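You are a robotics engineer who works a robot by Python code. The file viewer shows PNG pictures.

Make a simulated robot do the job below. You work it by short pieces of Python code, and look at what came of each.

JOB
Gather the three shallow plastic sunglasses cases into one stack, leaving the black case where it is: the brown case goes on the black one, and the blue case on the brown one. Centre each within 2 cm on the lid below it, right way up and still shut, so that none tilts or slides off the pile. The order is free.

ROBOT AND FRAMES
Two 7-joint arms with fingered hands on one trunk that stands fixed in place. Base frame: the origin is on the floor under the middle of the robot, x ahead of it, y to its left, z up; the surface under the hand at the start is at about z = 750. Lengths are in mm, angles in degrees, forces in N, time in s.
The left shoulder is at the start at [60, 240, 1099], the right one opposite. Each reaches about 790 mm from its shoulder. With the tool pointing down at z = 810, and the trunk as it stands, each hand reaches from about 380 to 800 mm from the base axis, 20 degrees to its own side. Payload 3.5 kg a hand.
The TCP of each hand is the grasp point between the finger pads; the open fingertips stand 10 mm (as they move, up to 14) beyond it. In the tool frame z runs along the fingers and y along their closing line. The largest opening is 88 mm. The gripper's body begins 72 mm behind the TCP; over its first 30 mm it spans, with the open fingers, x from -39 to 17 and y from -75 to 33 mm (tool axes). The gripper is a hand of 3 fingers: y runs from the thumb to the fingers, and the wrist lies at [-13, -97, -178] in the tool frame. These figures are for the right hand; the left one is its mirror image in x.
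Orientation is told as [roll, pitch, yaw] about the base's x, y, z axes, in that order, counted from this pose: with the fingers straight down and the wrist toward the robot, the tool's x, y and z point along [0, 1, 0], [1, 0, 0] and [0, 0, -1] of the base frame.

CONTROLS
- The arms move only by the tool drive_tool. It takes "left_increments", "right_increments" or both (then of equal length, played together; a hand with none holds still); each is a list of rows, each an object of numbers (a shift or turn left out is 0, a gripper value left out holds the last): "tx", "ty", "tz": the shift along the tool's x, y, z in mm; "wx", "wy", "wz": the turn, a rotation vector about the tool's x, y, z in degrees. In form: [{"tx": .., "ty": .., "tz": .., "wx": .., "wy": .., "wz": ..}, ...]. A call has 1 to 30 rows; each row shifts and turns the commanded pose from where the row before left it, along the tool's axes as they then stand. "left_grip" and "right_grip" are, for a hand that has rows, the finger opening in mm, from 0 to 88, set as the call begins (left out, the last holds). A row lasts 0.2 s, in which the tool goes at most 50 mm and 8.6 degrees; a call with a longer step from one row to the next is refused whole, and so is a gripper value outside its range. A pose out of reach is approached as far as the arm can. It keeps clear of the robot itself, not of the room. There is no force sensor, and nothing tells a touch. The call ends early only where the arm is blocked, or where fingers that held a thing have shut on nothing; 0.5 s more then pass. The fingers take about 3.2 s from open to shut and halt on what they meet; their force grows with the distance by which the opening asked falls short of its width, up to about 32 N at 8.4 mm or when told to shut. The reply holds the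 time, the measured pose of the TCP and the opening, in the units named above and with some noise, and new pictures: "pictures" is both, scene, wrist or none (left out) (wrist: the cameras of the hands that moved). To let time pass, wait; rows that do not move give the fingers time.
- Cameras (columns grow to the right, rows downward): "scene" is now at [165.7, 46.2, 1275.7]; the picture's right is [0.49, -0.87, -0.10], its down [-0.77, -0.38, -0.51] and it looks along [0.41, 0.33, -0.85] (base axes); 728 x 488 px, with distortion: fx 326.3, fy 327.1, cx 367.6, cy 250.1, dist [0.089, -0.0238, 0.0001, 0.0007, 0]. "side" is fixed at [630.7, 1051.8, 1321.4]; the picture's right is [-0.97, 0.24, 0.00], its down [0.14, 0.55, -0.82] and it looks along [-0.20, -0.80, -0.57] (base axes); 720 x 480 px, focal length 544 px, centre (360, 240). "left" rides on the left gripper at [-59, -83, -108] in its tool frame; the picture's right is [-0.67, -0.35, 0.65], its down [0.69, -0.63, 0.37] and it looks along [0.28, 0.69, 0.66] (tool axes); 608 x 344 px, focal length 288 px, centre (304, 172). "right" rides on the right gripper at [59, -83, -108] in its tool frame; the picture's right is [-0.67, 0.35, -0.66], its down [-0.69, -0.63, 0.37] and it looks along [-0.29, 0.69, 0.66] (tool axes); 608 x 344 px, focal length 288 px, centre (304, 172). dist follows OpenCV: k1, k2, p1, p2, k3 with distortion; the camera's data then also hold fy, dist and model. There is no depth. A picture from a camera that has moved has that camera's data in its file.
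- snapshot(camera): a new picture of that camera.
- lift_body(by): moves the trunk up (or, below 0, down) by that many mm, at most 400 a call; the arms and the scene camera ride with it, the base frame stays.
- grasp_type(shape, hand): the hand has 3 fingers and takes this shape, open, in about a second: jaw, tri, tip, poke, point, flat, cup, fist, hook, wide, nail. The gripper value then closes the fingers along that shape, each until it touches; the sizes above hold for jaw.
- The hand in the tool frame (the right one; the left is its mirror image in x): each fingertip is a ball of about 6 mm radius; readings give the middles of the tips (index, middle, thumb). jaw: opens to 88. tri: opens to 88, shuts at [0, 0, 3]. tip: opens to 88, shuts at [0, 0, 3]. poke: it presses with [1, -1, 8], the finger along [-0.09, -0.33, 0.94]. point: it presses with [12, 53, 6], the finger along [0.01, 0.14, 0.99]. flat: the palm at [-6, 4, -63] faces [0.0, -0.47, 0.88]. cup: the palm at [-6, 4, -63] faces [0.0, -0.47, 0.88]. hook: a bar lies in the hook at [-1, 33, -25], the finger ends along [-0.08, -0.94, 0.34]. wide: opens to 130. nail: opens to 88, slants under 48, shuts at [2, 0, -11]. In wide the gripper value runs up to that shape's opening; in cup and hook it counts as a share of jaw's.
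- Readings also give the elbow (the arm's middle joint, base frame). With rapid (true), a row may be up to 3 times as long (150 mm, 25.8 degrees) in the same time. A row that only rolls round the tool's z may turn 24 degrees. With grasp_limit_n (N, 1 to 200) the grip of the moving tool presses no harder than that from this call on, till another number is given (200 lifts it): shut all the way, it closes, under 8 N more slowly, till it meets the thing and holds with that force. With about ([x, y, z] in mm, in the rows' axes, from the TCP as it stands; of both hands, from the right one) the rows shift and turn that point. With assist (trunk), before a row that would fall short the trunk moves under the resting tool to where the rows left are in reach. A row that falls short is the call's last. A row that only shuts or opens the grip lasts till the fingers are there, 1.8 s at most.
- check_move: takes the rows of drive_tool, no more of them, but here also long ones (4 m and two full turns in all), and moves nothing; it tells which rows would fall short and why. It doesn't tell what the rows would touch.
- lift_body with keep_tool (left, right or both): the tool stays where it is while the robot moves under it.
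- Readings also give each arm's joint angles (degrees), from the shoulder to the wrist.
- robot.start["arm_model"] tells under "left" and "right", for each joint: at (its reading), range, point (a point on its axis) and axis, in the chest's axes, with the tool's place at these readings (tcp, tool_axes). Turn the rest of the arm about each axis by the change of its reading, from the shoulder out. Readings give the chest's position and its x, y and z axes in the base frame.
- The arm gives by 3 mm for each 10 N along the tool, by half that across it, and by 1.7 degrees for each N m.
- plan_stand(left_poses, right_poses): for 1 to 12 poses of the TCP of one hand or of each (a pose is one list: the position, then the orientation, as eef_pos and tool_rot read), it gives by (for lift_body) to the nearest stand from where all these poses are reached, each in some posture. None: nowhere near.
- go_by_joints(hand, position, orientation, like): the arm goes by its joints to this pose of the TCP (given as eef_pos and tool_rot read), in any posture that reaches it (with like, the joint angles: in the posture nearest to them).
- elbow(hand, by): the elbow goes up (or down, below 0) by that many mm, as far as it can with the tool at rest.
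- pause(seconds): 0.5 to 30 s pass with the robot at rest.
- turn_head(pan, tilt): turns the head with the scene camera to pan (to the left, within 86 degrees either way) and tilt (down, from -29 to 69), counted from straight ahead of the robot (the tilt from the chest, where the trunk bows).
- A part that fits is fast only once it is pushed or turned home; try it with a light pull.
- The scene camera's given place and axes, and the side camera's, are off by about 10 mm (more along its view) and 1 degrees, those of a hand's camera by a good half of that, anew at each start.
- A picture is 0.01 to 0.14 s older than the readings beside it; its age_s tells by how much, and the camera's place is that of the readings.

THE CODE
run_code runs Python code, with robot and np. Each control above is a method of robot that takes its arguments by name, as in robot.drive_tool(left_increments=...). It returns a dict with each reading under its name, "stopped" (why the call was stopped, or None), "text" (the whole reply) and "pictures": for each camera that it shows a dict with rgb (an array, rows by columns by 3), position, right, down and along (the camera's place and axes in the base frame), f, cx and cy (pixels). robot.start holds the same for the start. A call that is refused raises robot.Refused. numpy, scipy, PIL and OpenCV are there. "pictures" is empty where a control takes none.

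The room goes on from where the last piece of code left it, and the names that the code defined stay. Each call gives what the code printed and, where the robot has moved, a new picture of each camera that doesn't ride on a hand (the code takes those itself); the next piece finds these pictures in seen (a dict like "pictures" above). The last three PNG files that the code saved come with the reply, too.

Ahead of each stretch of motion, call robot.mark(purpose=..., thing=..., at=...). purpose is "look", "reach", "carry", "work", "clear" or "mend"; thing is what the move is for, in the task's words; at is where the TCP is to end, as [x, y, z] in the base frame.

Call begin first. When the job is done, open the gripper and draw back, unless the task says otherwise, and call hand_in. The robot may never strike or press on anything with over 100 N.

Request:
begin()

```text
The code runs in /workdir/runs/start0.
time_s: 0.0
left_eef_pos: [360.2, 430.5, 964.9]
left_tool_rot: [0.0, 0.0, -0.1]
left_grip_width: 87.4
left_shape: jaw
left_fingertips: [[-5.6, 48.5, 2.5], [8.8, 49.8, 3.0], [0.1, -50.5, 0.5]]
left_joint angles: [-27.2, 74.7, 52.5, 133.0, 103.2, -87.2, 51.1]
left_elbow: [4.5, 533.7, 1059.9]
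right_eef_pos: [463.4, 59.3, 959.3]
right_tool_rot: [0.0, 0.1, 0.0]
right_grip_width: 87.9
right_shape: jaw
right_fingertips: [[4.8, 49.0, 2.2], [-9.4, 50.2, 2.9], [0.1, -49.4, 0.3]]
right_joint angles: [119.3, 31.3, -89.4, 108.9, -140.4, 97.0, -102.1]
right_elbow: [378.0, -232.4, 1219.5]
trunk travel left (down, up): [-181.0, 273.0]
chest position: [31.6, 2.9, 1101.5]
chest axes: [[0.98, -0.0006, -0.1989], [0.0002, 1.0, -0.0018], [0.1989, 0.0017, 0.98]]
head pan, tilt: [30.0, 48.9]
at 0 s; pictures: scene, side
```

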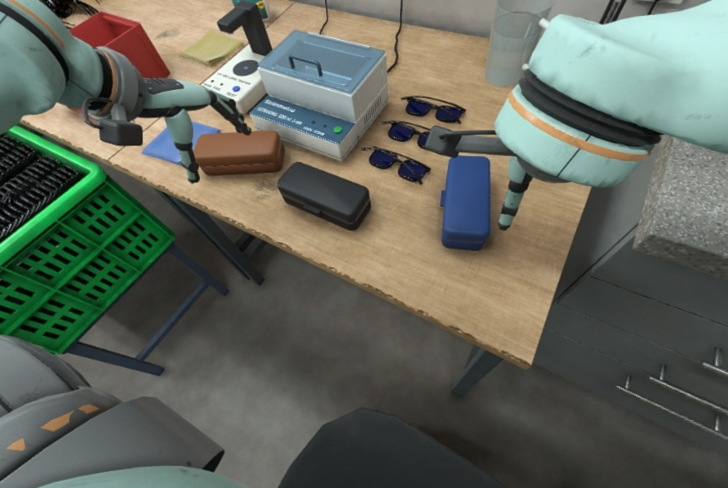

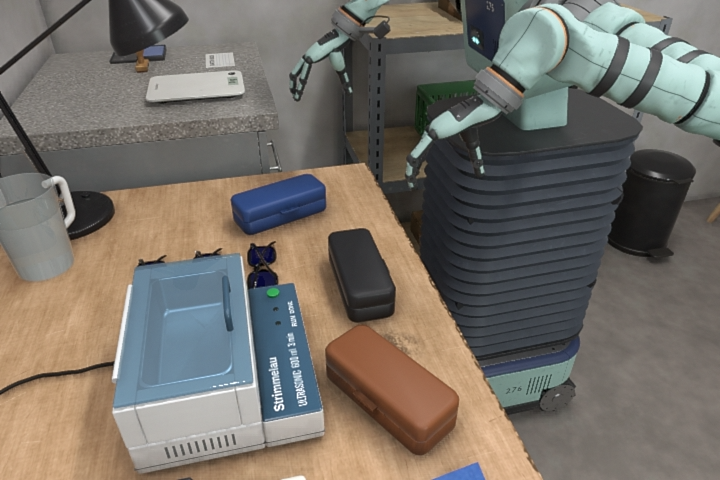

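```python
from PIL import Image
import cv2, json
print(robot.start.keys())
P = robot.start['pictures']
for k,v in P.items():
    print(k, {a:b for a,b in v.items() if a!='rgb'})
print(robot.start['arm_model'])
pics={}
for c in ['scene','side','left','right']:
    r=robot.snapshot(camera=c)
    pics[c]=r['pictures'][c]
    print(c, {a:b for a,b in pics[c].items() if a!='rgb'})
def save(p,name,box=None,s=2):
    im=Image.fromarray(np.asarray(p['rgb']).astype(np.uint8))
    if box: im=im.crop(box)
    im=im.resize((int(im.width*s),int(im.height*s)),Image.BICUBIC); im.save(name)
save(pics['left'],'l.png');save(pics['right'],'r.png')
save(pics['scene'],'s.png',(170,100,530,280),4)
```

```text
dict_keys(['stopped', 'text', 'time_s', 'left_eef_pos', 'left_tool_rot', 'left_grip_width', 'left_shape', 'left_fingertips', 'left_joint angles', 'left_elbow', 'right_eef_pos', 'right_tool_rot', 'right_grip_width', 'right_shape', 'right_fingertips', 'right_joint angles', 'right_elbow', 'trunk travel left (down, up)', 'chest position', 'chest axes', 'head pan, tilt', 'pictures', 'arm_model'])
scene {'position': array([ 165.7,   46.2, 1275.7]), 'right': array([ 0.4894, -0.8665, -0.0978]), 'down': array([-0.7707, -0.3773, -0.5135]), 'along': array([ 0.4081,  0.3267, -0.8525]), 'f': 326.3, 'cx': 367.6, 'cy': 250.1, 'fy': 327.1, 'dist': array([ 0.089 , -0.0238,  0.0001,  0.0007,  0.    ]), 'model': 'radial', 'age_s': 0.035}
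right {'position': array([ 381.6,  118.3, 1067.6]), 'right': array([ 0.349 , -0.6693,  0.6559]), 'down': array([-0.6296, -0.6859, -0.3648]), 'along': array([ 0.694 , -0.2856, -0.6608]), 'f': 288.0, 'cx': 304.0, 'cy': 172.0, 'age_s': 0.039}
left {'position': array([ 276.3,  371.4, 1072.4]), 'right': array([-0.3499, -0.6704, -0.6544]), 'down': array([-0.6285,  0.6859, -0.3666]), 'along': array([ 0.6947,  0.283 , -0.6613]), 'f': 288.0, 'cx': 304.0, 'cy': 172.0, 'age_s': 0.032}
side {'position': array([ 630.7, 1051.8, 1321.4]), 'right': array([-0.971,  0.239,  0.   ]), 'down': array([ 0.1357,  0.5514, -0.8231]), 'along': array([-0.1967, -0.7993, -0.5679]), 'f': 543.6, 'cx': 360.0, 'cy': 240.0, 'age_s': 0.083}
{'left': {'at': [-27.17, 74.74, 52.5, 132.95, 103.16, -87.18, 51.14], 'range': [[-66.0, 170.0], [-23.0, 147.0], [-147.0, 147.0], [2.0, 144.0], [-164.0, 164.0], [-164.0, 164.0], [-172.0, 172.0]], 'point': [[36.8, 171.0, 1.1], [27.7, 237.8, 3.3], [5.6, 323.4, -15.3], [-21.6, 532.1, -46.2], [61.8, 520.1, -0.3], [214.6, 439.1, 88.4], [255.8, 439.1, 52.1]], 'axis': [[0.0011, -0.9548, -0.2972], [0.8908, 0.136, -0.4336], [0.2448, -0.9475, 0.2056], [0.4736, -0.0682, -0.8781], [-0.786, 0.4171, -0.4563], [-0.8216, -0.5421, -0.1765], [-0.75, -0.0014, 0.6615]], 'slides': [False, False, False, False, False, False, False], 'tcp': [345.2, 426.7, -66.3], 'tool_axes': [[0.0008, 1.0, 0.003], [0.9796, -0.0014, 0.2009], [0.2009, 0.0028, -0.9796]]}, 'right': {'at': [119.34, 31.31, -89.35, 108.88, -140.43, 97.04, -102.14], 'range': [[-66.0, 170.0], [-23.0, 147.0], [-147.0, 147.0], [2.0, 144.0], [-164.0, 164.0], [-164.0, 164.0], [-172.0, 172.0]], 'point': [[36.9, -175.0, 0.5], [54.2, -233.6, 28.7], [130.5, -242.1, 76.5], [314.4, -233.9, 183.1], [332.4, -141.1, 166.5], [317.4, 42.3, 103.7], [358.6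, 42.4, 67.3]], 'axis': [[-0.0004, -0.9559, 0.2938], [0.4922, -0.256, -0.832], [0.8441, -0.0933, 0.5281], [-0.4946, 0.2451, 0.8339], [-0.0771, 0.9433, -0.3229], [-0.186, 0.1847, -0.9651], [0.7493, 0.0023, -0.6622]], 'slides': [False, False, False, False, False, False, False], 'tcp': [447.8, 55.5, -51.1], 'tool_axes': [[-0.0007, 1.0, 0.0027], [0.9798, 0.0001, 0.1999], [0.1999, 0.0028, -0.9798]]}}
scene {'position': array([ 165.7,   46.2, 1275.7]), 'right': array([ 0.4894, -0.8665, -0.0978]), 'down': array([-0.7707, -0.3773, -0.5135]), 'along': array([ 0.4081,  0.3267, -0.8525]), 'f': 326.3, 'cx': 367.6, 'cy': 250.1, 'fy': 327.1, 'dist': array([ 0.089 , -0.0238,  0.0001,  0.0007,  0.    ]), 'model': 'radial', 'age_s': 0.035}
side {'position': array([ 630.7, 1051.8, 1321.4]), 'right': array([-0.971,  0.239,  0.   ]), 'down': array([ 0.1357,  0.5514, -0.8231]), 'along': array([-0.1967, -0.7993, -0.5679]), 'f': 543.6, 'cx': 360.0, 'cy': 240.0, 'age_s': 0.083}
left {'position': array([ 276.3,  371.4, 1072.4]), 'right': array([-0.3499, -0.6704, -0.6544]), 'down': array([-0.6285,  0.6859, -0.3666]), 'along': array([ 0.6947,  0.283 , -0.6613]), 'f': 288.0, 'cx': 304.0, 'cy': 172.0, 'age_s': 0.032}
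right {'position': array([ 381.6,  118.3, 1067.6]), 'right': array([ 0.349 , -0.6693,  0.6559]), 'down': array([-0.6296, -0.6859, -0.3648]), 'along': array([ 0.694 , -0.2856, -0.6608]), 'f': 288.0, 'cx': 304.0, 'cy': 172.0, 'age_s': 0.039}
at 0 s; pictures: l.png, r.png, s.png
```

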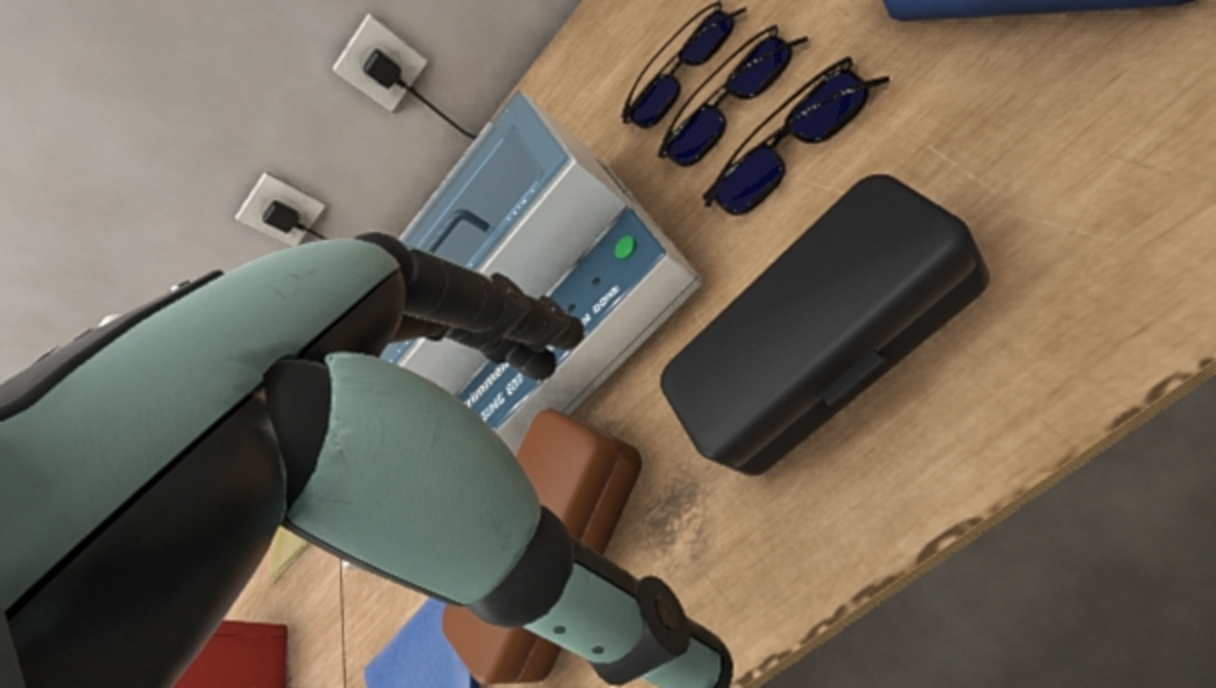

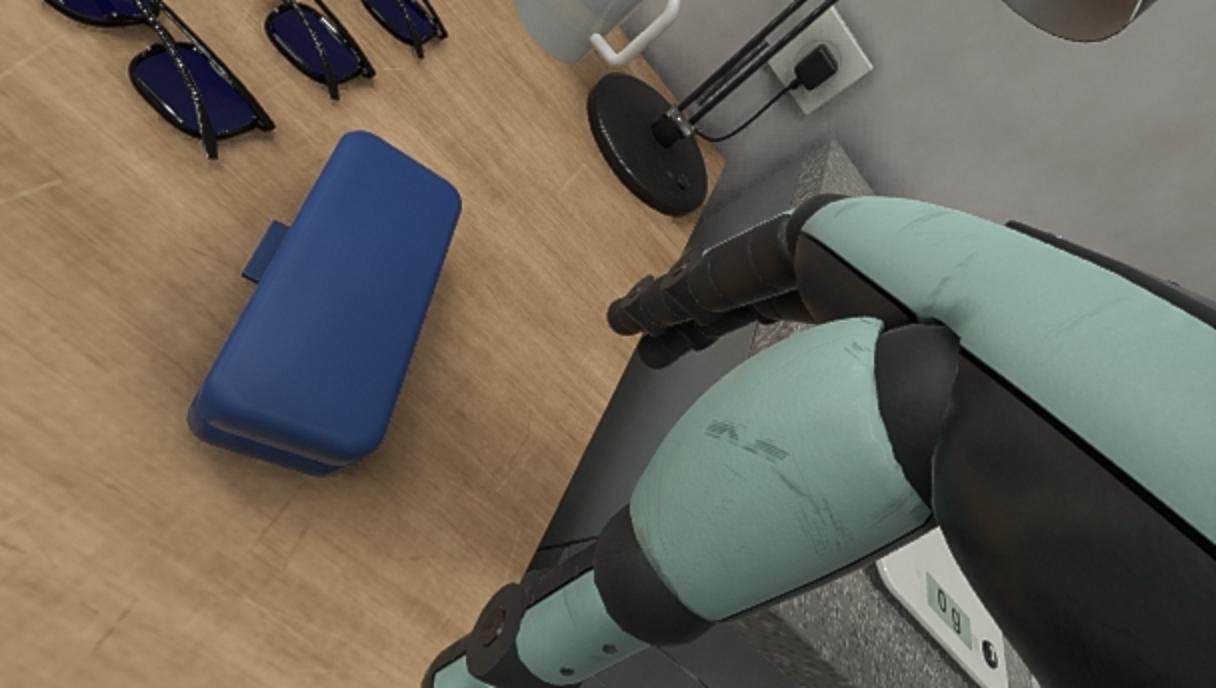

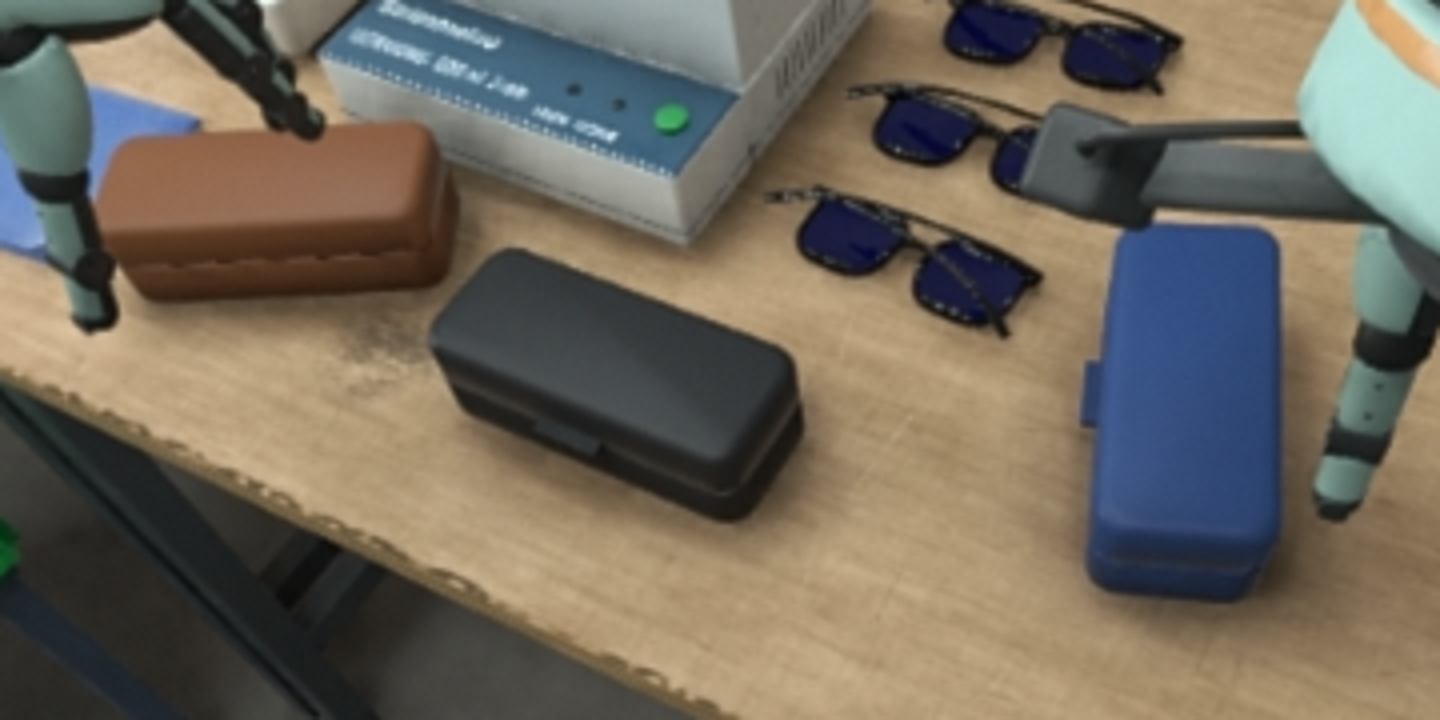

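```python
save(pics['side'],'a.png',(300,210,480,470),5)
save(pics['side'],'b.png',(210,150,410,290),6)
save(pics['scene'],'c.png',None,2)
```

```text
at 0 s; pictures: a.png, b.png, c.png
```

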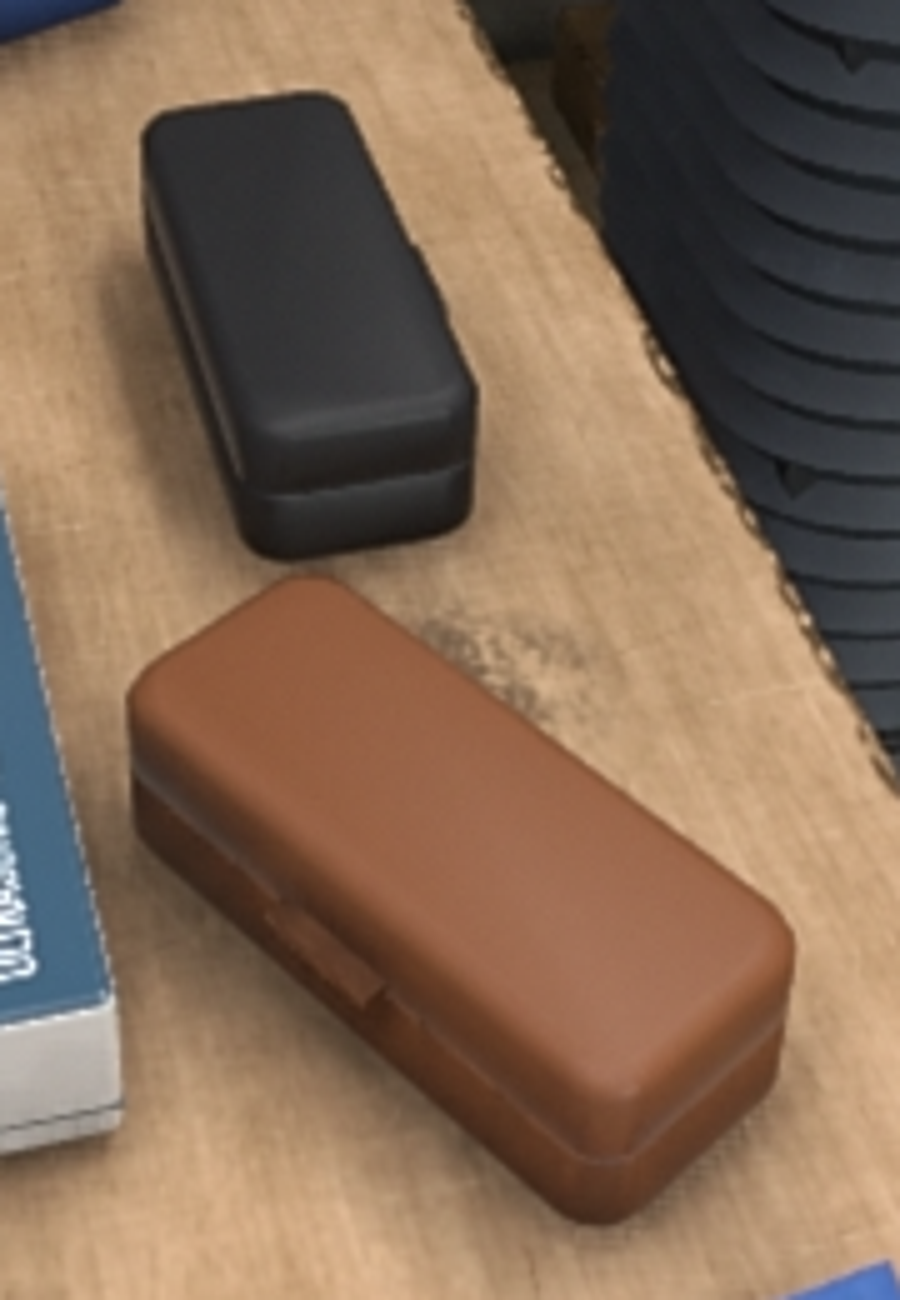

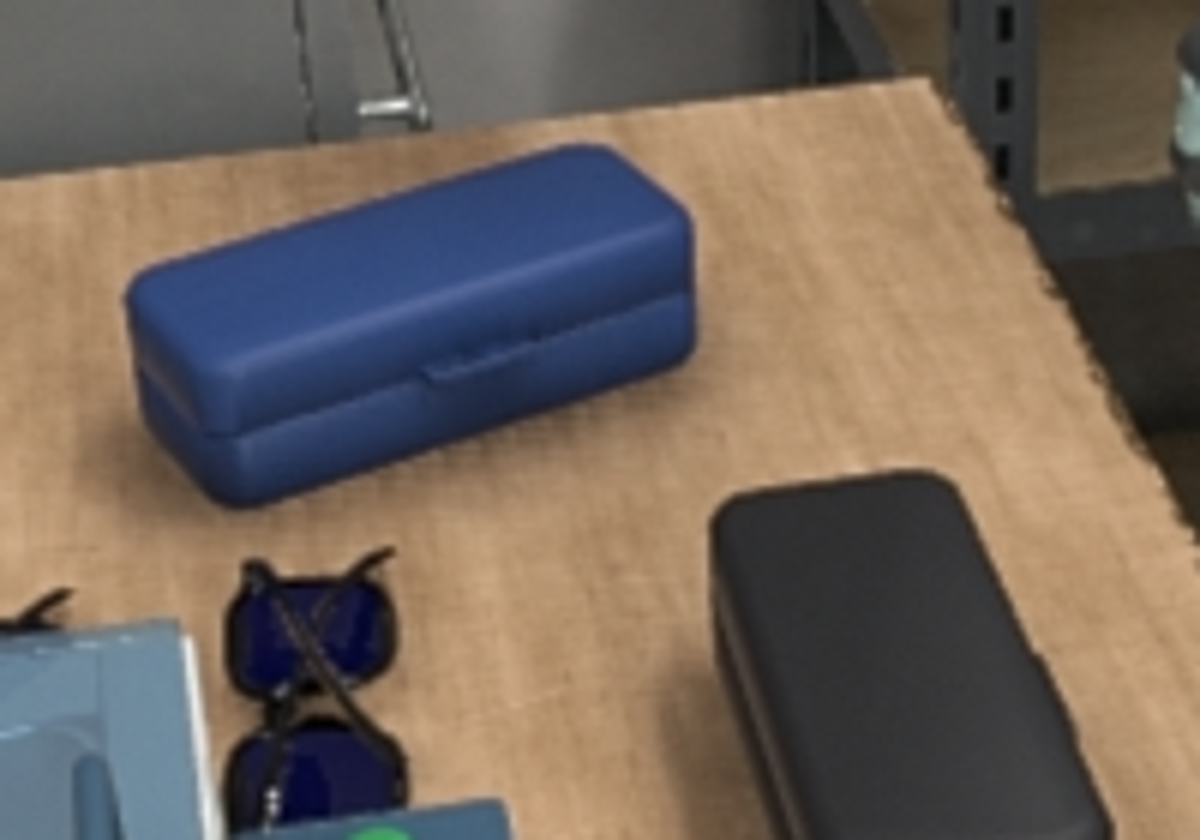

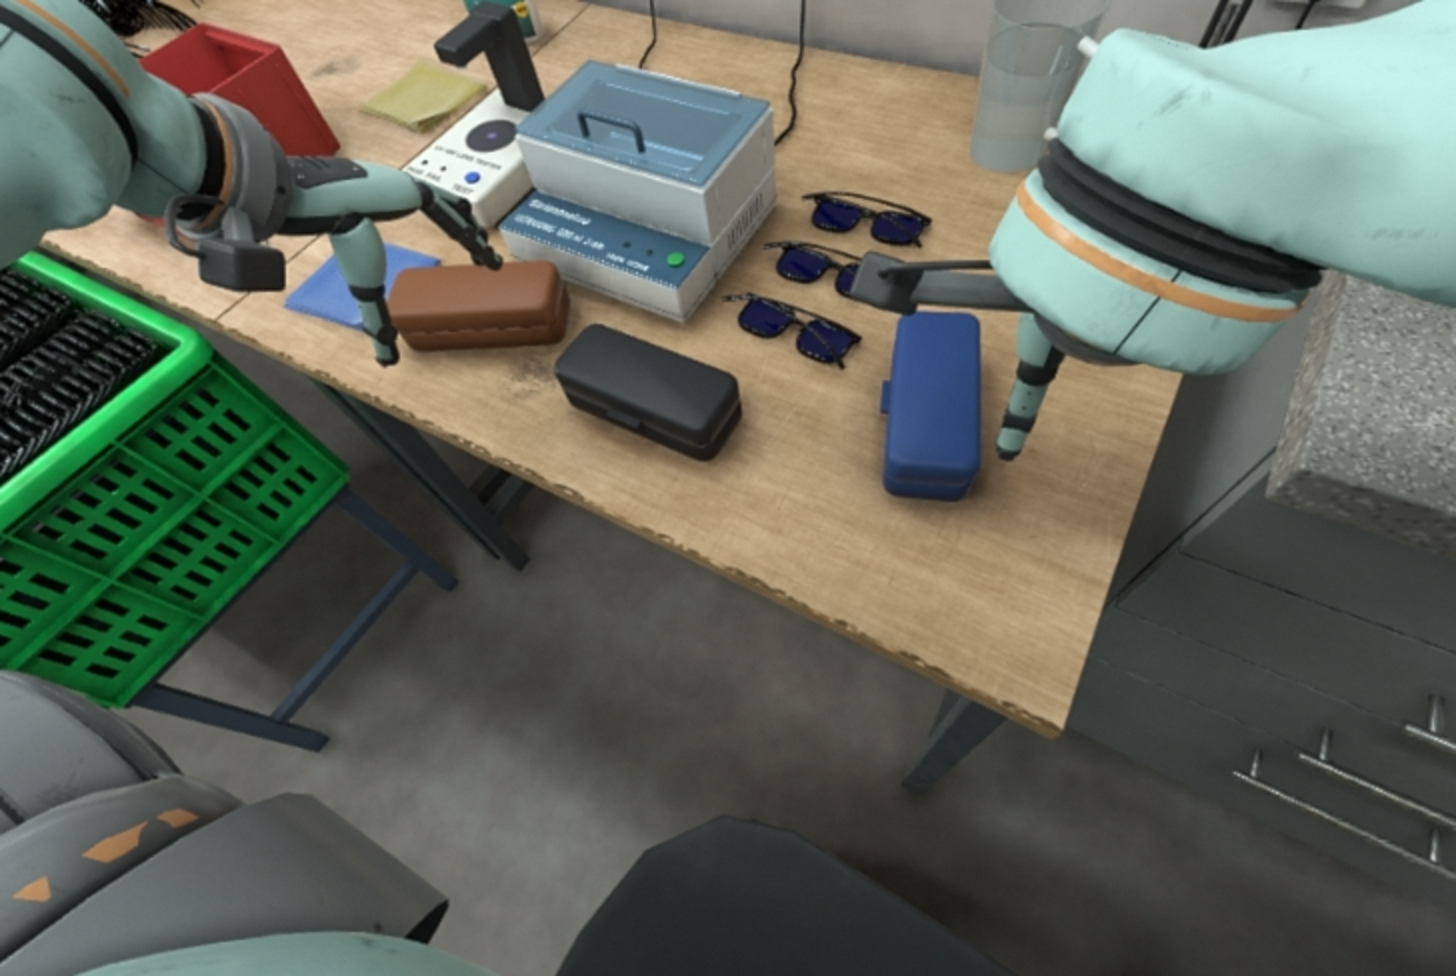

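```python
from scipy.spatial.transform import Rotation as Rot
from scipy.optimize import least_squares
from scipy.spatial import ConvexHull
R0=np.array([[0,1,0],[1,0,0],[0,0,-1.]]).T
def Rtool(rpy): return Rot.from_euler('xyz',rpy,degrees=True).as_matrix()@R0
def camof(p,d=None):
    R=np.array([p['right'],p['down'],p['along']]); c=np.array(p['position'],float)
    if d is not None:
        c=c+R.T@d[:3]; R=Rot.from_rotvec(np.radians(d[3:])).as_matrix()@R
    return R,c
def proj(p,X,d=None):
    R,c=camof(p,d); Y=(np.atleast_2d(X)-c)@R.T
    x=Y[:,0]/Y[:,2]; y=Y[:,1]/Y[:,2]
    if 'dist' in p:
        k1,k2,p1,p2,k3=p['dist']; r2=x*x+y*y; g=1+k1*r2+k2*r2**2+k3*r2**3
        x,y=x*g+2*p1*x*y+p2*(r2+2*x*x), y*g+p1*(r2+2*y*y)+2*p2*x*y
    return np.c_[p['f']*x+p['cx'],p.get('fy',p['f'])*y+p['cy']]
def ray(p,uv,d=None):
    R,c=camof(p,d)
    K=np.array([[p['f'],0,p['cx']],[0,p.get('fy',p['f']),p['cy']],[0,0,1]])
    n=cv2.undistortPoints(np.array([[uv]],float),K,np.array(p.get('dist',np.zeros(5)),float))[0,0]
    v=R.T@np.r_[n,1]; return c,v/np.linalg.norm(v)
def onz(p,uv,z,d=None):
    c,v=ray(p,uv,d); return c+v*(z-c[2])/v[2]
def boxpts(x,y,z0,yaw,L,W,H,rc=12,re=6):
    out=[]
    a=np.radians(np.linspace(0,90,6)); e=np.radians(np.linspace(0,90,4))
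    A,E=np.meshgrid(a,e);A=A.ravel();E=E.ravel()
    r=rc-re+re*np.cos(E)
    q=np.c_[L/2-rc+r*np.cos(A),W/2-rc+r*np.sin(A),H/2-re+re*np.sin(E)]
    Q=np.vstack([q*[i,j,k] for i in(1,-1) for j in (1,-1) for k in (1,-1)])
    return Q@Rot.from_euler('z',yaw,degrees=True).as_matrix().T+[x,y,z0+H/2]
def sd(uv,pts):
    h=ConvexHull(uv); return (pts@h.equations[:,:2].T+h.equations[:,2]).max(1)
def T(l,o,s): return np.array(l,float)/s+o
sil={
('side','black'):T([(143,135),(160,112),(230,100),(310,92),(345,100),(380,180),(450,330),(476,390),(476,460),(468,520),(440,537),(360,550),(285,560),(250,545),(200,405),(150,240),(143,180)],(300,210),5),
('side','brown'):T([(128,705),(150,668),(220,622),(290,576),(325,577),(420,643),(600,775),(770,900),(795,940),(790,1010),(778,1085),(700,1152),(630,1217),(600,1225),(565,1215),(400,1072),(250,940),(140,843),(130,780)],(300,210),5),
('side','blue'):T([(127,298),(145,272),(350,207),(560,146),(600,147),(650,178),(692,215),(696,290),(694,352),(670,371),(470,437),(260,505),(225,503),(180,460),(143,415),(133,350)],(210,150),6),
('scene','brown'):T([(130,139),(200,133),(370,124),(420,124),(445,165),(460,205),(450,265),(430,287),(300,294),(160,301),(135,287),(100,190),(112,155)],(170,100),4),
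('scene','black'):T([(432,330),(465,285),(500,252),(525,249),(650,295),(780,343),(797,370),(804,425),(775,475),(742,517),(720,519),(640,484),(520,435),(468,410),(445,375)],(170,100),4),
('scene','blue'):T([(1120,235),(1140,225),(1200,226),(1260,228),(1279,245),(1281,380),(1280,520),(1262,570),(1240,600),(1170,597),(1105,591),(1088,570),(1092,480),(1108,300)],(170,100),4),
('left','black'):T([(662,380),(672,358),(770,268),(862,181),(885,175),(925,197),(965,225),(988,265),(985,290),(930,335),(800,442),(760,473),(740,471),(700,455),(680,420)],(0,0),2),
('left','brown'):T([(520,450),(540,415),(555,409),(600,432),(635,450),(641,470),(622,515),(605,552),(555,665),(540,680),(490,684),(470,672),(445,635),(446,610)],(0,0),2),
('right','blue'):T([(345,135),(365,131),(410,158),(452,186),(462,205),(445,265),(415,355),(383,445),(365,460),(325,475),(260,460),(200,440),(188,420),(200,385),(230,335),(315,185)],(0,0),2),
('left','blue'):T([(886,8),(900,21),(1000,17),(1100,11),(1170,7)],(0,0),2),
}
for k,v in sil.items(): print(k,onz(pics[k[0]],v.mean(0),778).round())
S=robot.start
def tips(r,h): return np.array(r[h+'_eef_pos'])+np.array(r[h+'_fingertips'])@Rtool(r[h+'_tool_rot']).T
for c in pics:
    for h in ['left','right']: print(c,h,proj(pics[c],tips(S,h)).round(1).tolist())
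save(pics['side'],'a.png',(270,50,510,210),6)
save(pics['side'],'b.png',(90,230,350,480),5)
```

```text
('side', 'black') [462. 381. 778.]
('side', 'brown') [483. 616. 778.]
('side', 'blue') [567. 128. 778.]
('scene', 'brown') [504. 622. 778.]
('scene', 'black') [476. 378. 778.]
('scene', 'blue') [575. 120. 778.]
('left', 'black') [468. 377. 778.]
('left', 'brown') [485. 614. 778.]
('right', 'blue') [552. 138. 778.]
('left', 'blue') [539. 183. 778.]
scene left [[246.4, 134.8], [239.6, 131.8], [195.0, 178.4]]
scene right [[515.2, 162.1], [527.2, 165.0], [491.8, 220.3]]
side left [[407.7, 181.7], [410.1, 187.0], [476.4, 174.3]]
side right [[295.4, 101.0], [293.7, 98.8], [346.0, 94.7]]
left left [[287.7, 162.0], [273.0, 176.6], [353.7, 325.2]]
left right [[677.6, -423.1], [702.6, -453.4], [1126.9, -734.4]]
right left [[-97941.8, -69947.4], [38160.7, 27708.0], [1529.8, 705.4]]
right right [[319.1, 164.2], [333.4, 178.9], [251.0, 326.6]]
at 0 s; pictures: a.png, b.png
```

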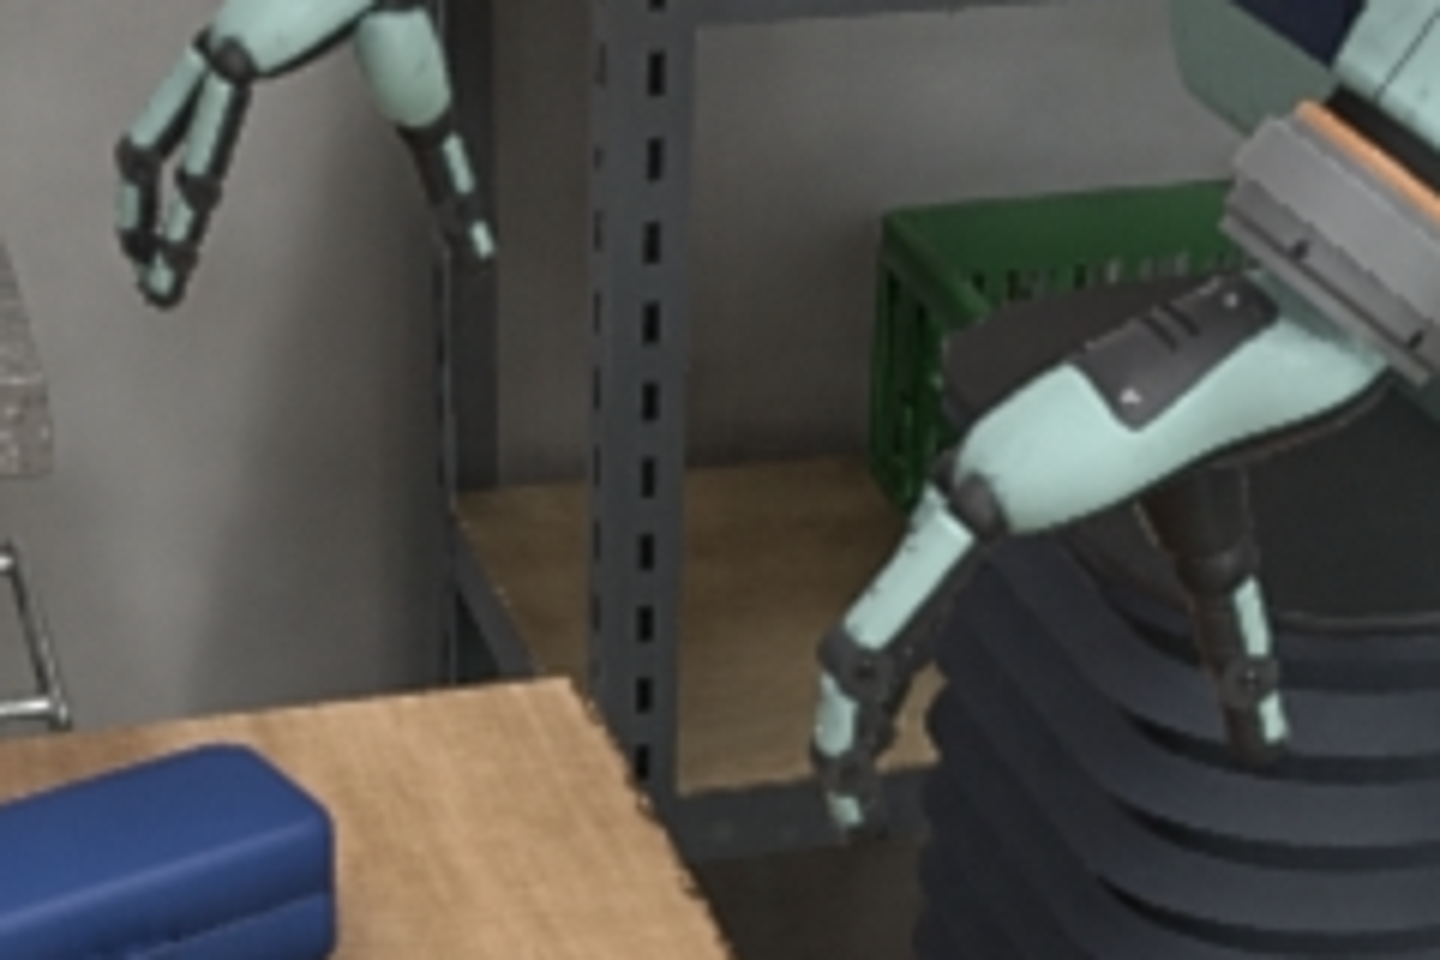

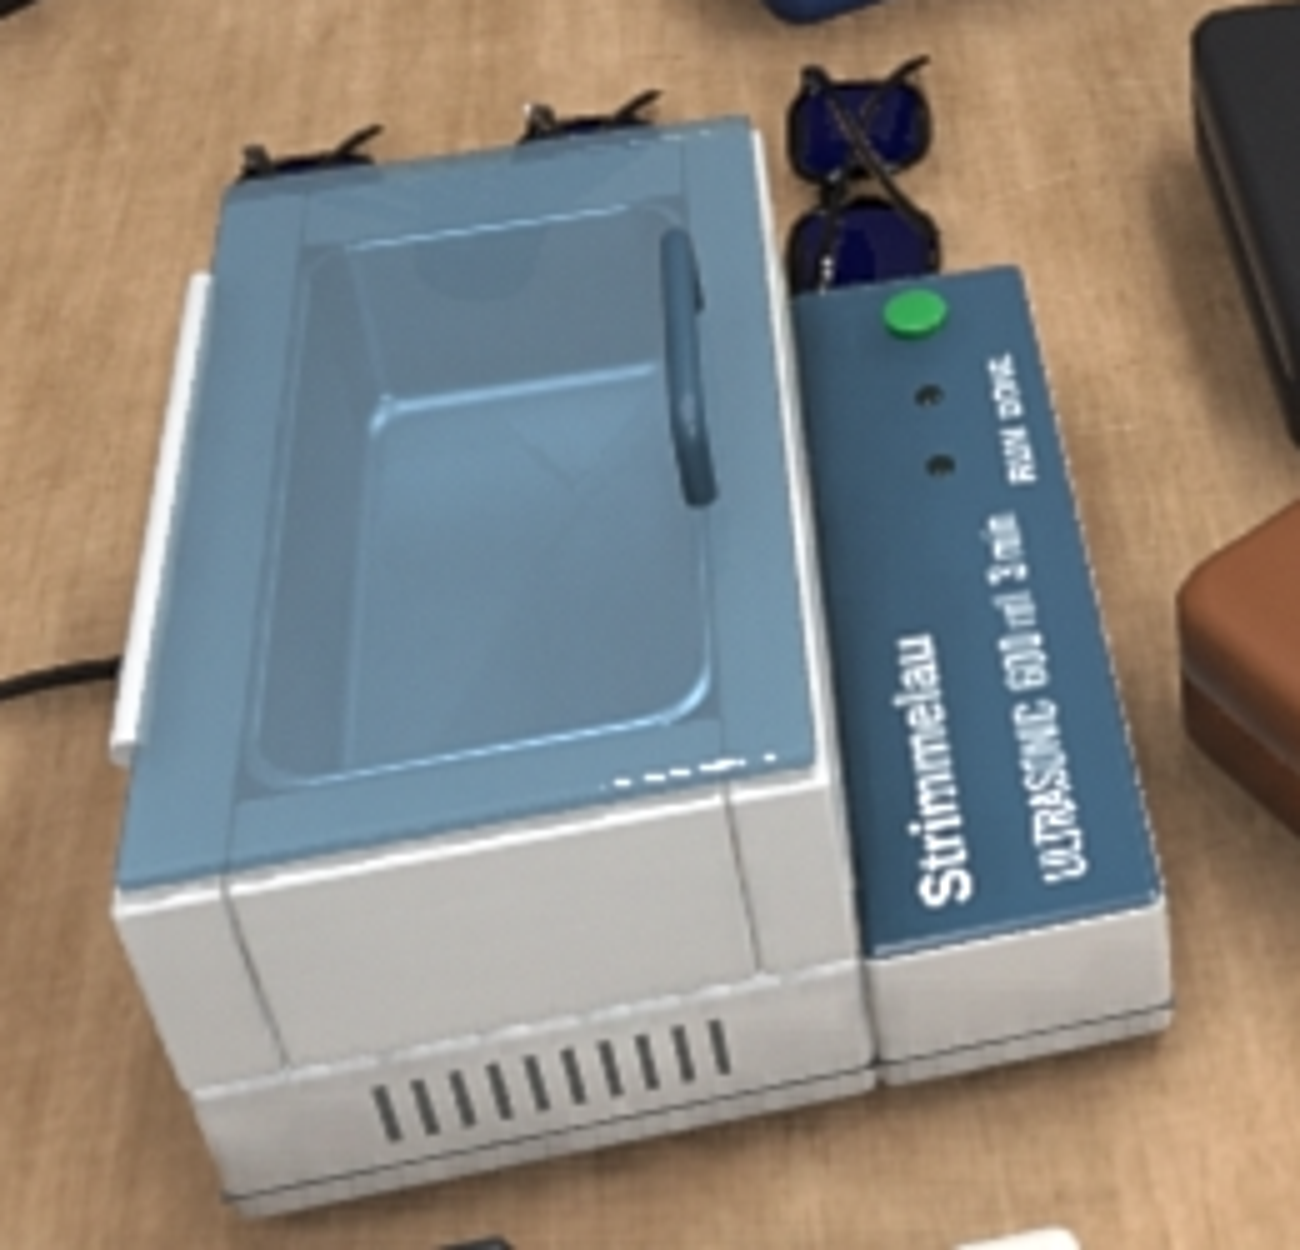

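```python
TL,TR=tips(S,'left'),tips(S,'right')
known=[('scene',TL[0],(247.5,130.7)),('scene',TL[2],(193.8,178.7)),('scene',TR[2],(504,225.7)),
('side',TR[0],(297.2,98.3)),('side',TR[2],(349,92.5)),('side',TL[2],(479.2,173.7)),('side',TL[1],(413.3,186.7)),
('left',TL[0],(283.5,165.5)),('left',TL[1],(268.5,181)),('right',TR[0],(312.5,158.5)),('right',TR[1],(328.5,175))]
sc=lambda u,v:(u/4+170,v/4+100); sb=lambda u,v:(u/5+90,v/5+230); s6=lambda u,v:(u/6+210,v/6+150); h2=lambda u,v:(u/2,v/2)
ties=[dict(scene=(337.7,129.7),side=sb(915,312),left=h2(624,246)),
dict(scene=sc(677,178),side=sb(1020,266),left=h2(667,253)),
dict(scene=h2(700,186),side=sb(750,118),left=h2(571,155)),
dict(scene=h2(769,103),side=sb(228,184),left=h2(520,91)),
dict(scene=h2(517,131),side=sb(812,765)),
dict(scene=h2(588,62),side=sb(118,885)),
dict(scene=sc(320,55),side=sb(1160,900)),
dict(scene=h2(1062,731),side=s6(927,78)),
dict(scene=sc(1006,335),side=s6(393,551),left=h2(888,79),right=h2(213,157)),
dict(scene=sc(1040,277),side=s6(250,565),left=h2(849,60),right=h2(271,126)),
dict(scene=sc(1162,93),side=sb(380,129),left=h2(745,10),right=h2(421,56)),
dict(side=sb(658,94),left=h2(806,40),right=h2(336,98))]
def tri(rays):
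    A=np.zeros((3,3));b=np.zeros(3)
    for c,v in rays:
        M=np.eye(3)-np.outer(v,v);A+=M;b+=M@c
    return np.linalg.solve(A,b)
X0=np.array([tri([ray(pics[c],uv) for c,uv in t.items()]) for t in ties])
cn=['scene','side','left','right']; on=['black','brown','blue']
def unpack(x):
    D={c:x[6*i:6*i+6] for i,c in enumerate(cn)}
    B={o:x[24+6*i:30+6*i] for i,o in enumerate(on)}
    return D,B,x[42],x[43],x[44],x[45:].reshape(-1,3)
def res(x):
    D,B,z0,rc,re,X=unpack(x); r=[]
    for c in cn:
        s=np.array([8,8,15,.8,.8,.8])*(1 if c in('scene','side') else .55); r+=list(D[c]/s)
    for (c,o),pts in sil.items():
        b=B[o]; r+=list(sd(proj(pics[c],boxpts(b[0],b[1],z0,*b[2:],rc,re),D[c]),pts)/.6)
    for c,Xk,uv in known: r+=list((proj(pics[c],Xk,D[c])[0]-uv)/1.5)
    for t,Xk in zip(ties,X):
        for c,uv in t.items(): r+=list((proj(pics[c],Xk,D[c])[0]-uv)/.8)
    r.append((X[7,2]-z0)/1); r.append((z0-750)/10)
    return np.array(r)
x0=np.r_[np.zeros(24),[468,378,90,160,65,55],[485,616,125,160,65,55],[560,130,25,160,65,55],750,12,6,X0.ravel()]
f=least_squares(res,x0,loss='soft_l1')
D,B,z0,rc,re,X=unpack(f.x)
np.set_printoptions(suppress=True,precision=1,linewidth=150)
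print(D,B,z0,rc,re,X,np.std(f.fun),sep='\n')
print(np.sqrt(np.diag(np.linalg.inv(f.jac.T@f.jac)))[24:45])
for c,Xk,uv in known: print(c,proj(pics[c],Xk,D[c])[0]-uv)
```

```text
{'scene': array([-5.9, -8.9, 14.7,  0.9,  0.1,  0.2]), 'side': array([ 1.6,  1. ,  6.5, -0. ,  0.4,  0.1]), 'left': array([ 2. , -3.5, -0.9,  0.2, -0.2,  0.3]), 'right': array([ 3.5,  1.9, 13.1,  0.3, -0.2, -0. ])}
{'black': array([469.3, 378.7,  90. , 169.1,  66.2,  47.1]), 'brown': array([487.3, 610.3, 119.3, 168.3,  67.9,  46.6]), 'blue': array([568.3, 132.2,  19.9, 168.2,  67.9,  47.3])}
756.9901904206492
10.861569850926188
-2.7343692350459077
[[610.8 431.  809.5]
 [578.5 410.  803.9]
 [648.6 410.1 870.5]
 [786.8 411.3 872.3]
 [649.5 645.9 868.7]
 [786.4 646.5 870.8]
 [577.7 646.1 803.2]
 [351.8 -49.7 756.2]
 [590.9 229.1 759.1]
 [631.7 229.4 760.5]
 [779.9 227.1 759.6]
 [685.7 228.1 758.9]]
0.6708983888205278
[1.3 1.  0.3 3.6 3.4 1.  1.8 2.  0.3 3.5 3.5 1.1 1.6 1.  0.3 3.4 3.5 1.2 1.7 1.8 1.8]
scene [-0.3  0.6]
scene [ 0.3 -1.9]
scene [-0.5 -3.1]
side [0.6 1.4]
side [-0.3  0.9]
side [ 0.7 -0.5]
side [-0.5 -0.7]
left [0.4 0.9]
left [ 0.7 -0.3]
right [0.7 0.4]
right [ 0.2 -0.2]
at 0 s; pictures: none, as the robot has not moved
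```

```python
def res2(x): return np.r_[res(x),(x[44]-6)/.5,(x[43]-12)/2]
f=least_squares(res2,x0)
D,B,z0,rc,re,X=unpack(f.x)
print(D,B,z0,rc,re,X,np.std(f.fun),sep='\n')
def overlay(p,d,boxes,name,box=None,s=3,pts=None):
    im=Image.fromarray(np.asarray(p['rgb']).astype(np.uint8)); box=box or (0,0,im.width,im.height)
    im=im.crop(box); im=np.array(im.resize((int(im.width*s),int(im.height*s)),Image.BICUBIC))
    for b,z in boxes:
        uv=proj(p,boxpts(b[0],b[1],z,*b[2:],rc,re),d); uv=uv[ConvexHull(uv).vertices]
        cv2.polylines(im,[np.round((uv-box[:2])*s).astype(np.int32)],True,(0,255,0),1)
    if pts is not None:
        for u in proj(p,pts,d): cv2.circle(im,tuple(np.round((u-box[:2])*s).astype(int).tolist()),3,(255,0,0),-1)
    Image.fromarray(im).save(name)
bx=[(B[o],z0) for o in on]
overlay(pics['side'],D['side'],bx,'a.png',(200,150,500,470),4)
overlay(pics['scene'],D['scene'],bx,'b.png',(170,100,530,280),4)
# tab corners
for o,c,l in [('blue','right',[h2(273,221),h2(242,275)]),('blue','scene',[sc(1086,362),sc(1080,425)]),('blue','side',[s6(433,379),s6(545,343)]),('brown','side',[(268/5+300,917/5+210),(368/5+300,1005/5+210)]),('black','left',[h2(829,404),h2(888,362)])]:
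    for z in (778,783):
        print(o,c,z,[ (Rot.from_euler('z',-B[o][2],degrees=True).apply(onz(pics[c],uv,z,D[c])-[B[o][0],B[o][1],0]))[:2] for uv in l])
```

```text
{'scene': array([-5. , -9.4, 14.8,  0.9,  0.2,  0.2]), 'side': array([ 2.4,  0.6,  7.2, -0. ,  0.4,  0. ]), 'left': array([ 2.4, -3.5, -1.1,  0.2, -0. ,  0.3]), 'right': array([ 3.5,  2.2, 13.2,  0.2, -0.2, -0.1])}
{'black': array([469.3, 378.9,  89.9, 175.1,  72.4,  54.6]), 'brown': array([487.4, 610.5, 119.3, 174.2,  73.6,  54.3]), 'blue': array([568.3, 132.5,  19.9, 174.2,  74. ,  54.6])}
753.789461630204
14.074972011607535
6.083406727007775
[[610.8 431.2 810.2]
 [578.5 410.3 804.5]
 [648.2 410.7 871.4]
 [786.4 411.6 873.1]
 [649.2 646.  869.5]
 [785.9 646.6 871.6]
 [577.6 646.2 804. ]
 [353.6 -50.3 753.3]
 [591.  229.6 759.7]
 [631.8 229.8 761.1]
 [779.9 227.6 760.4]
 [685.7 228.7 759.7]]
0.6103101474006305
blue right 778 [array([22.6, 45.2]), array([-13.3,  44.9])]
blue right 783 [array([19.1, 45.1]), array([-16.2,  44.8])]
blue scene 778 [array([24.8, 44.2]), array([-12.3,  44.4])]
blue scene 783 [array([20.5, 44.4]), array([-16.2,  44.6])]
blue side 778 [array([11.5, 30.9]), array([-28.1,  31.1])]
blue side 783 [array([14.8, 38.4]), array([-24.4,  38.6])]
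brown side 778 [array([-22.3, -39.4]), array([ 13.6, -39.6])]
brown side 783 [array([-19.2, -42.2]), array([ 16.4, -42.4])]
black left 778 [array([18.4, 39.6]), array([-18.2,  42.5])]
black left 783 [array([17.9, 42.1]), array([-18.1,  45. ])]
at 0 s; pictures: a.png, b.png
```

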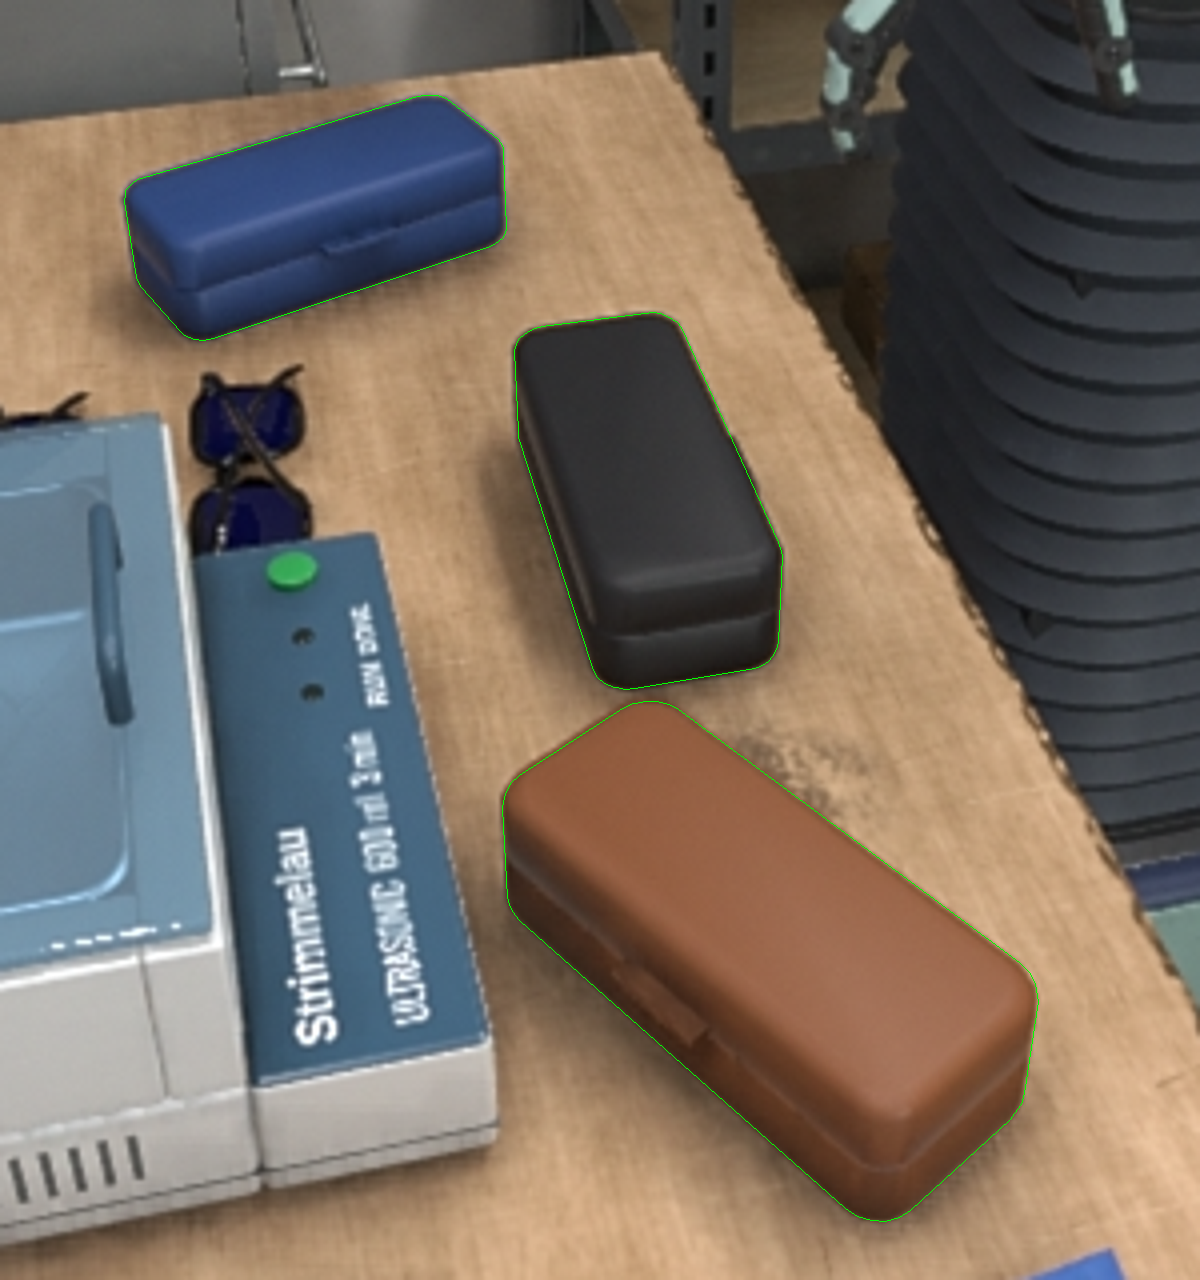

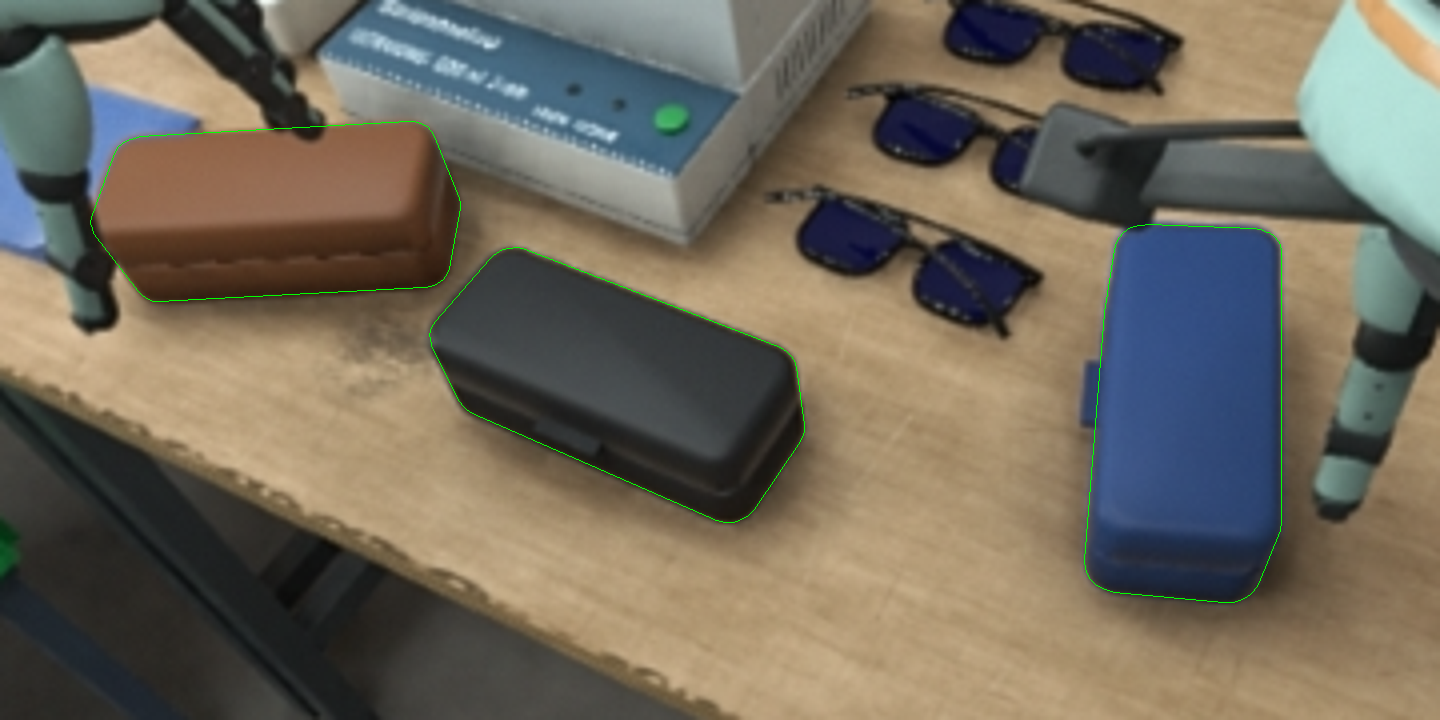

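```python
def ony(p,uv,y,d=None):
    c,v=ray(p,uv,d); return c+v*(y-c[1])/v[1]
sa=lambda u,v:(u/6+270,v/6+50)
pl=np.array(S['left_eef_pos']);Rl=Rtool(S['left_tool_rot']);pr=np.array(S['right_eef_pos']);Rr=Rtool(S['right_tool_rot'])
for n,l,dy in [('thumb',[(1255,742),(1247,685),(1220,570),(1190,480)],0),('thumb inner',[(1228,745),(1215,680),(1192,600),(1178,560),(1138,500)],0),('mid',[(860,820),(845,770),(860,665),(975,505)],12),('mid inner',[(882,820),(880,760),(900,690),(985,560),(1100,510)],12)]:
    print(n,[(Rl.T@(ony(pics['side'],sa(*uv),pl[1]+dy,D['side'])-pl))[1:] for uv in l])
for n,l,dy in [('thumb',[(475,255),(462,210),(425,130),(400,50)],0),('idx',[(163,290),(175,255),(195,190),(230,60)],8),('mid',[(140,240),(135,160),(210,45)],-12)]:
    print(n,[(Rr.T@(ony(pics['side'],sa(*uv),pr[1]+dy,D['side'])-pr))[1:] for uv in l])
save(pics['side'],'a.png',(390,80,520,200),9)
save(pics['scene'],'b.png',(120,60,270,200),8)
# seam height at the brown case's near corner
for z in (778,780,782,784):
    print(z,Rot.from_euler('z',-B['brown'][2],degrees=True).apply(onz(pics['side'],(500/5+300,1090/5+210),z,D['side'])-[*B['brown'][:2],0]), Rot.from_euler('z',-B['blue'][2],degrees=True).apply(onz(pics['side'],s6(330,402),z,D['side'])-[*B['blue'][:2],0]))
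```

```text
thumb [array([-49.4,   1.2]), array([-45.5, -13.9]), array([-35.2, -43.5]), array([-25.5, -65.9])]
thumb inner [array([-42.7,   1.1]), array([-37.4, -16.1]), array([-29.3, -36.9]), array([-24.8, -47.1]), array([-13.7, -62.4])]
mid [array([50.2,  2. ]), array([ 54.4, -11. ]), array([ 52.3, -36.3]), array([ 28.7, -70.8])]
mid inner [array([45. ,  2.7]), array([ 46.4, -12.5]), array([ 42.8, -29.2]), array([ 25.5, -57.9]), array([  0.2, -66.7])]
thumb [array([-50.2,  -1.4]), array([-46.3, -16.2]), array([-35.1, -42.2]), array([-28. , -67.2])]
idx [array([50.3, -1.8]), array([ 45.9, -12.5]), array([ 38.4, -32.1]), array([ 25.3, -70.3])]
mid [array([ 54.1, -11.2]), array([ 53.7, -36.3]), array([ 28.4, -69.4])]
778 [ 51.7 -33.8 778. ] [ 44.3  25.4 778. ]
780 [ 52.7 -34.9 780. ] [ 45.5  28.4 780. ]
782 [ 53.6 -36.  782. ] [ 46.7  31.4 782. ]
784 [ 54.6 -37.1 784. ] [ 47.9  34.4 784. ]
at 0 s; pictures: a.png, b.png
```

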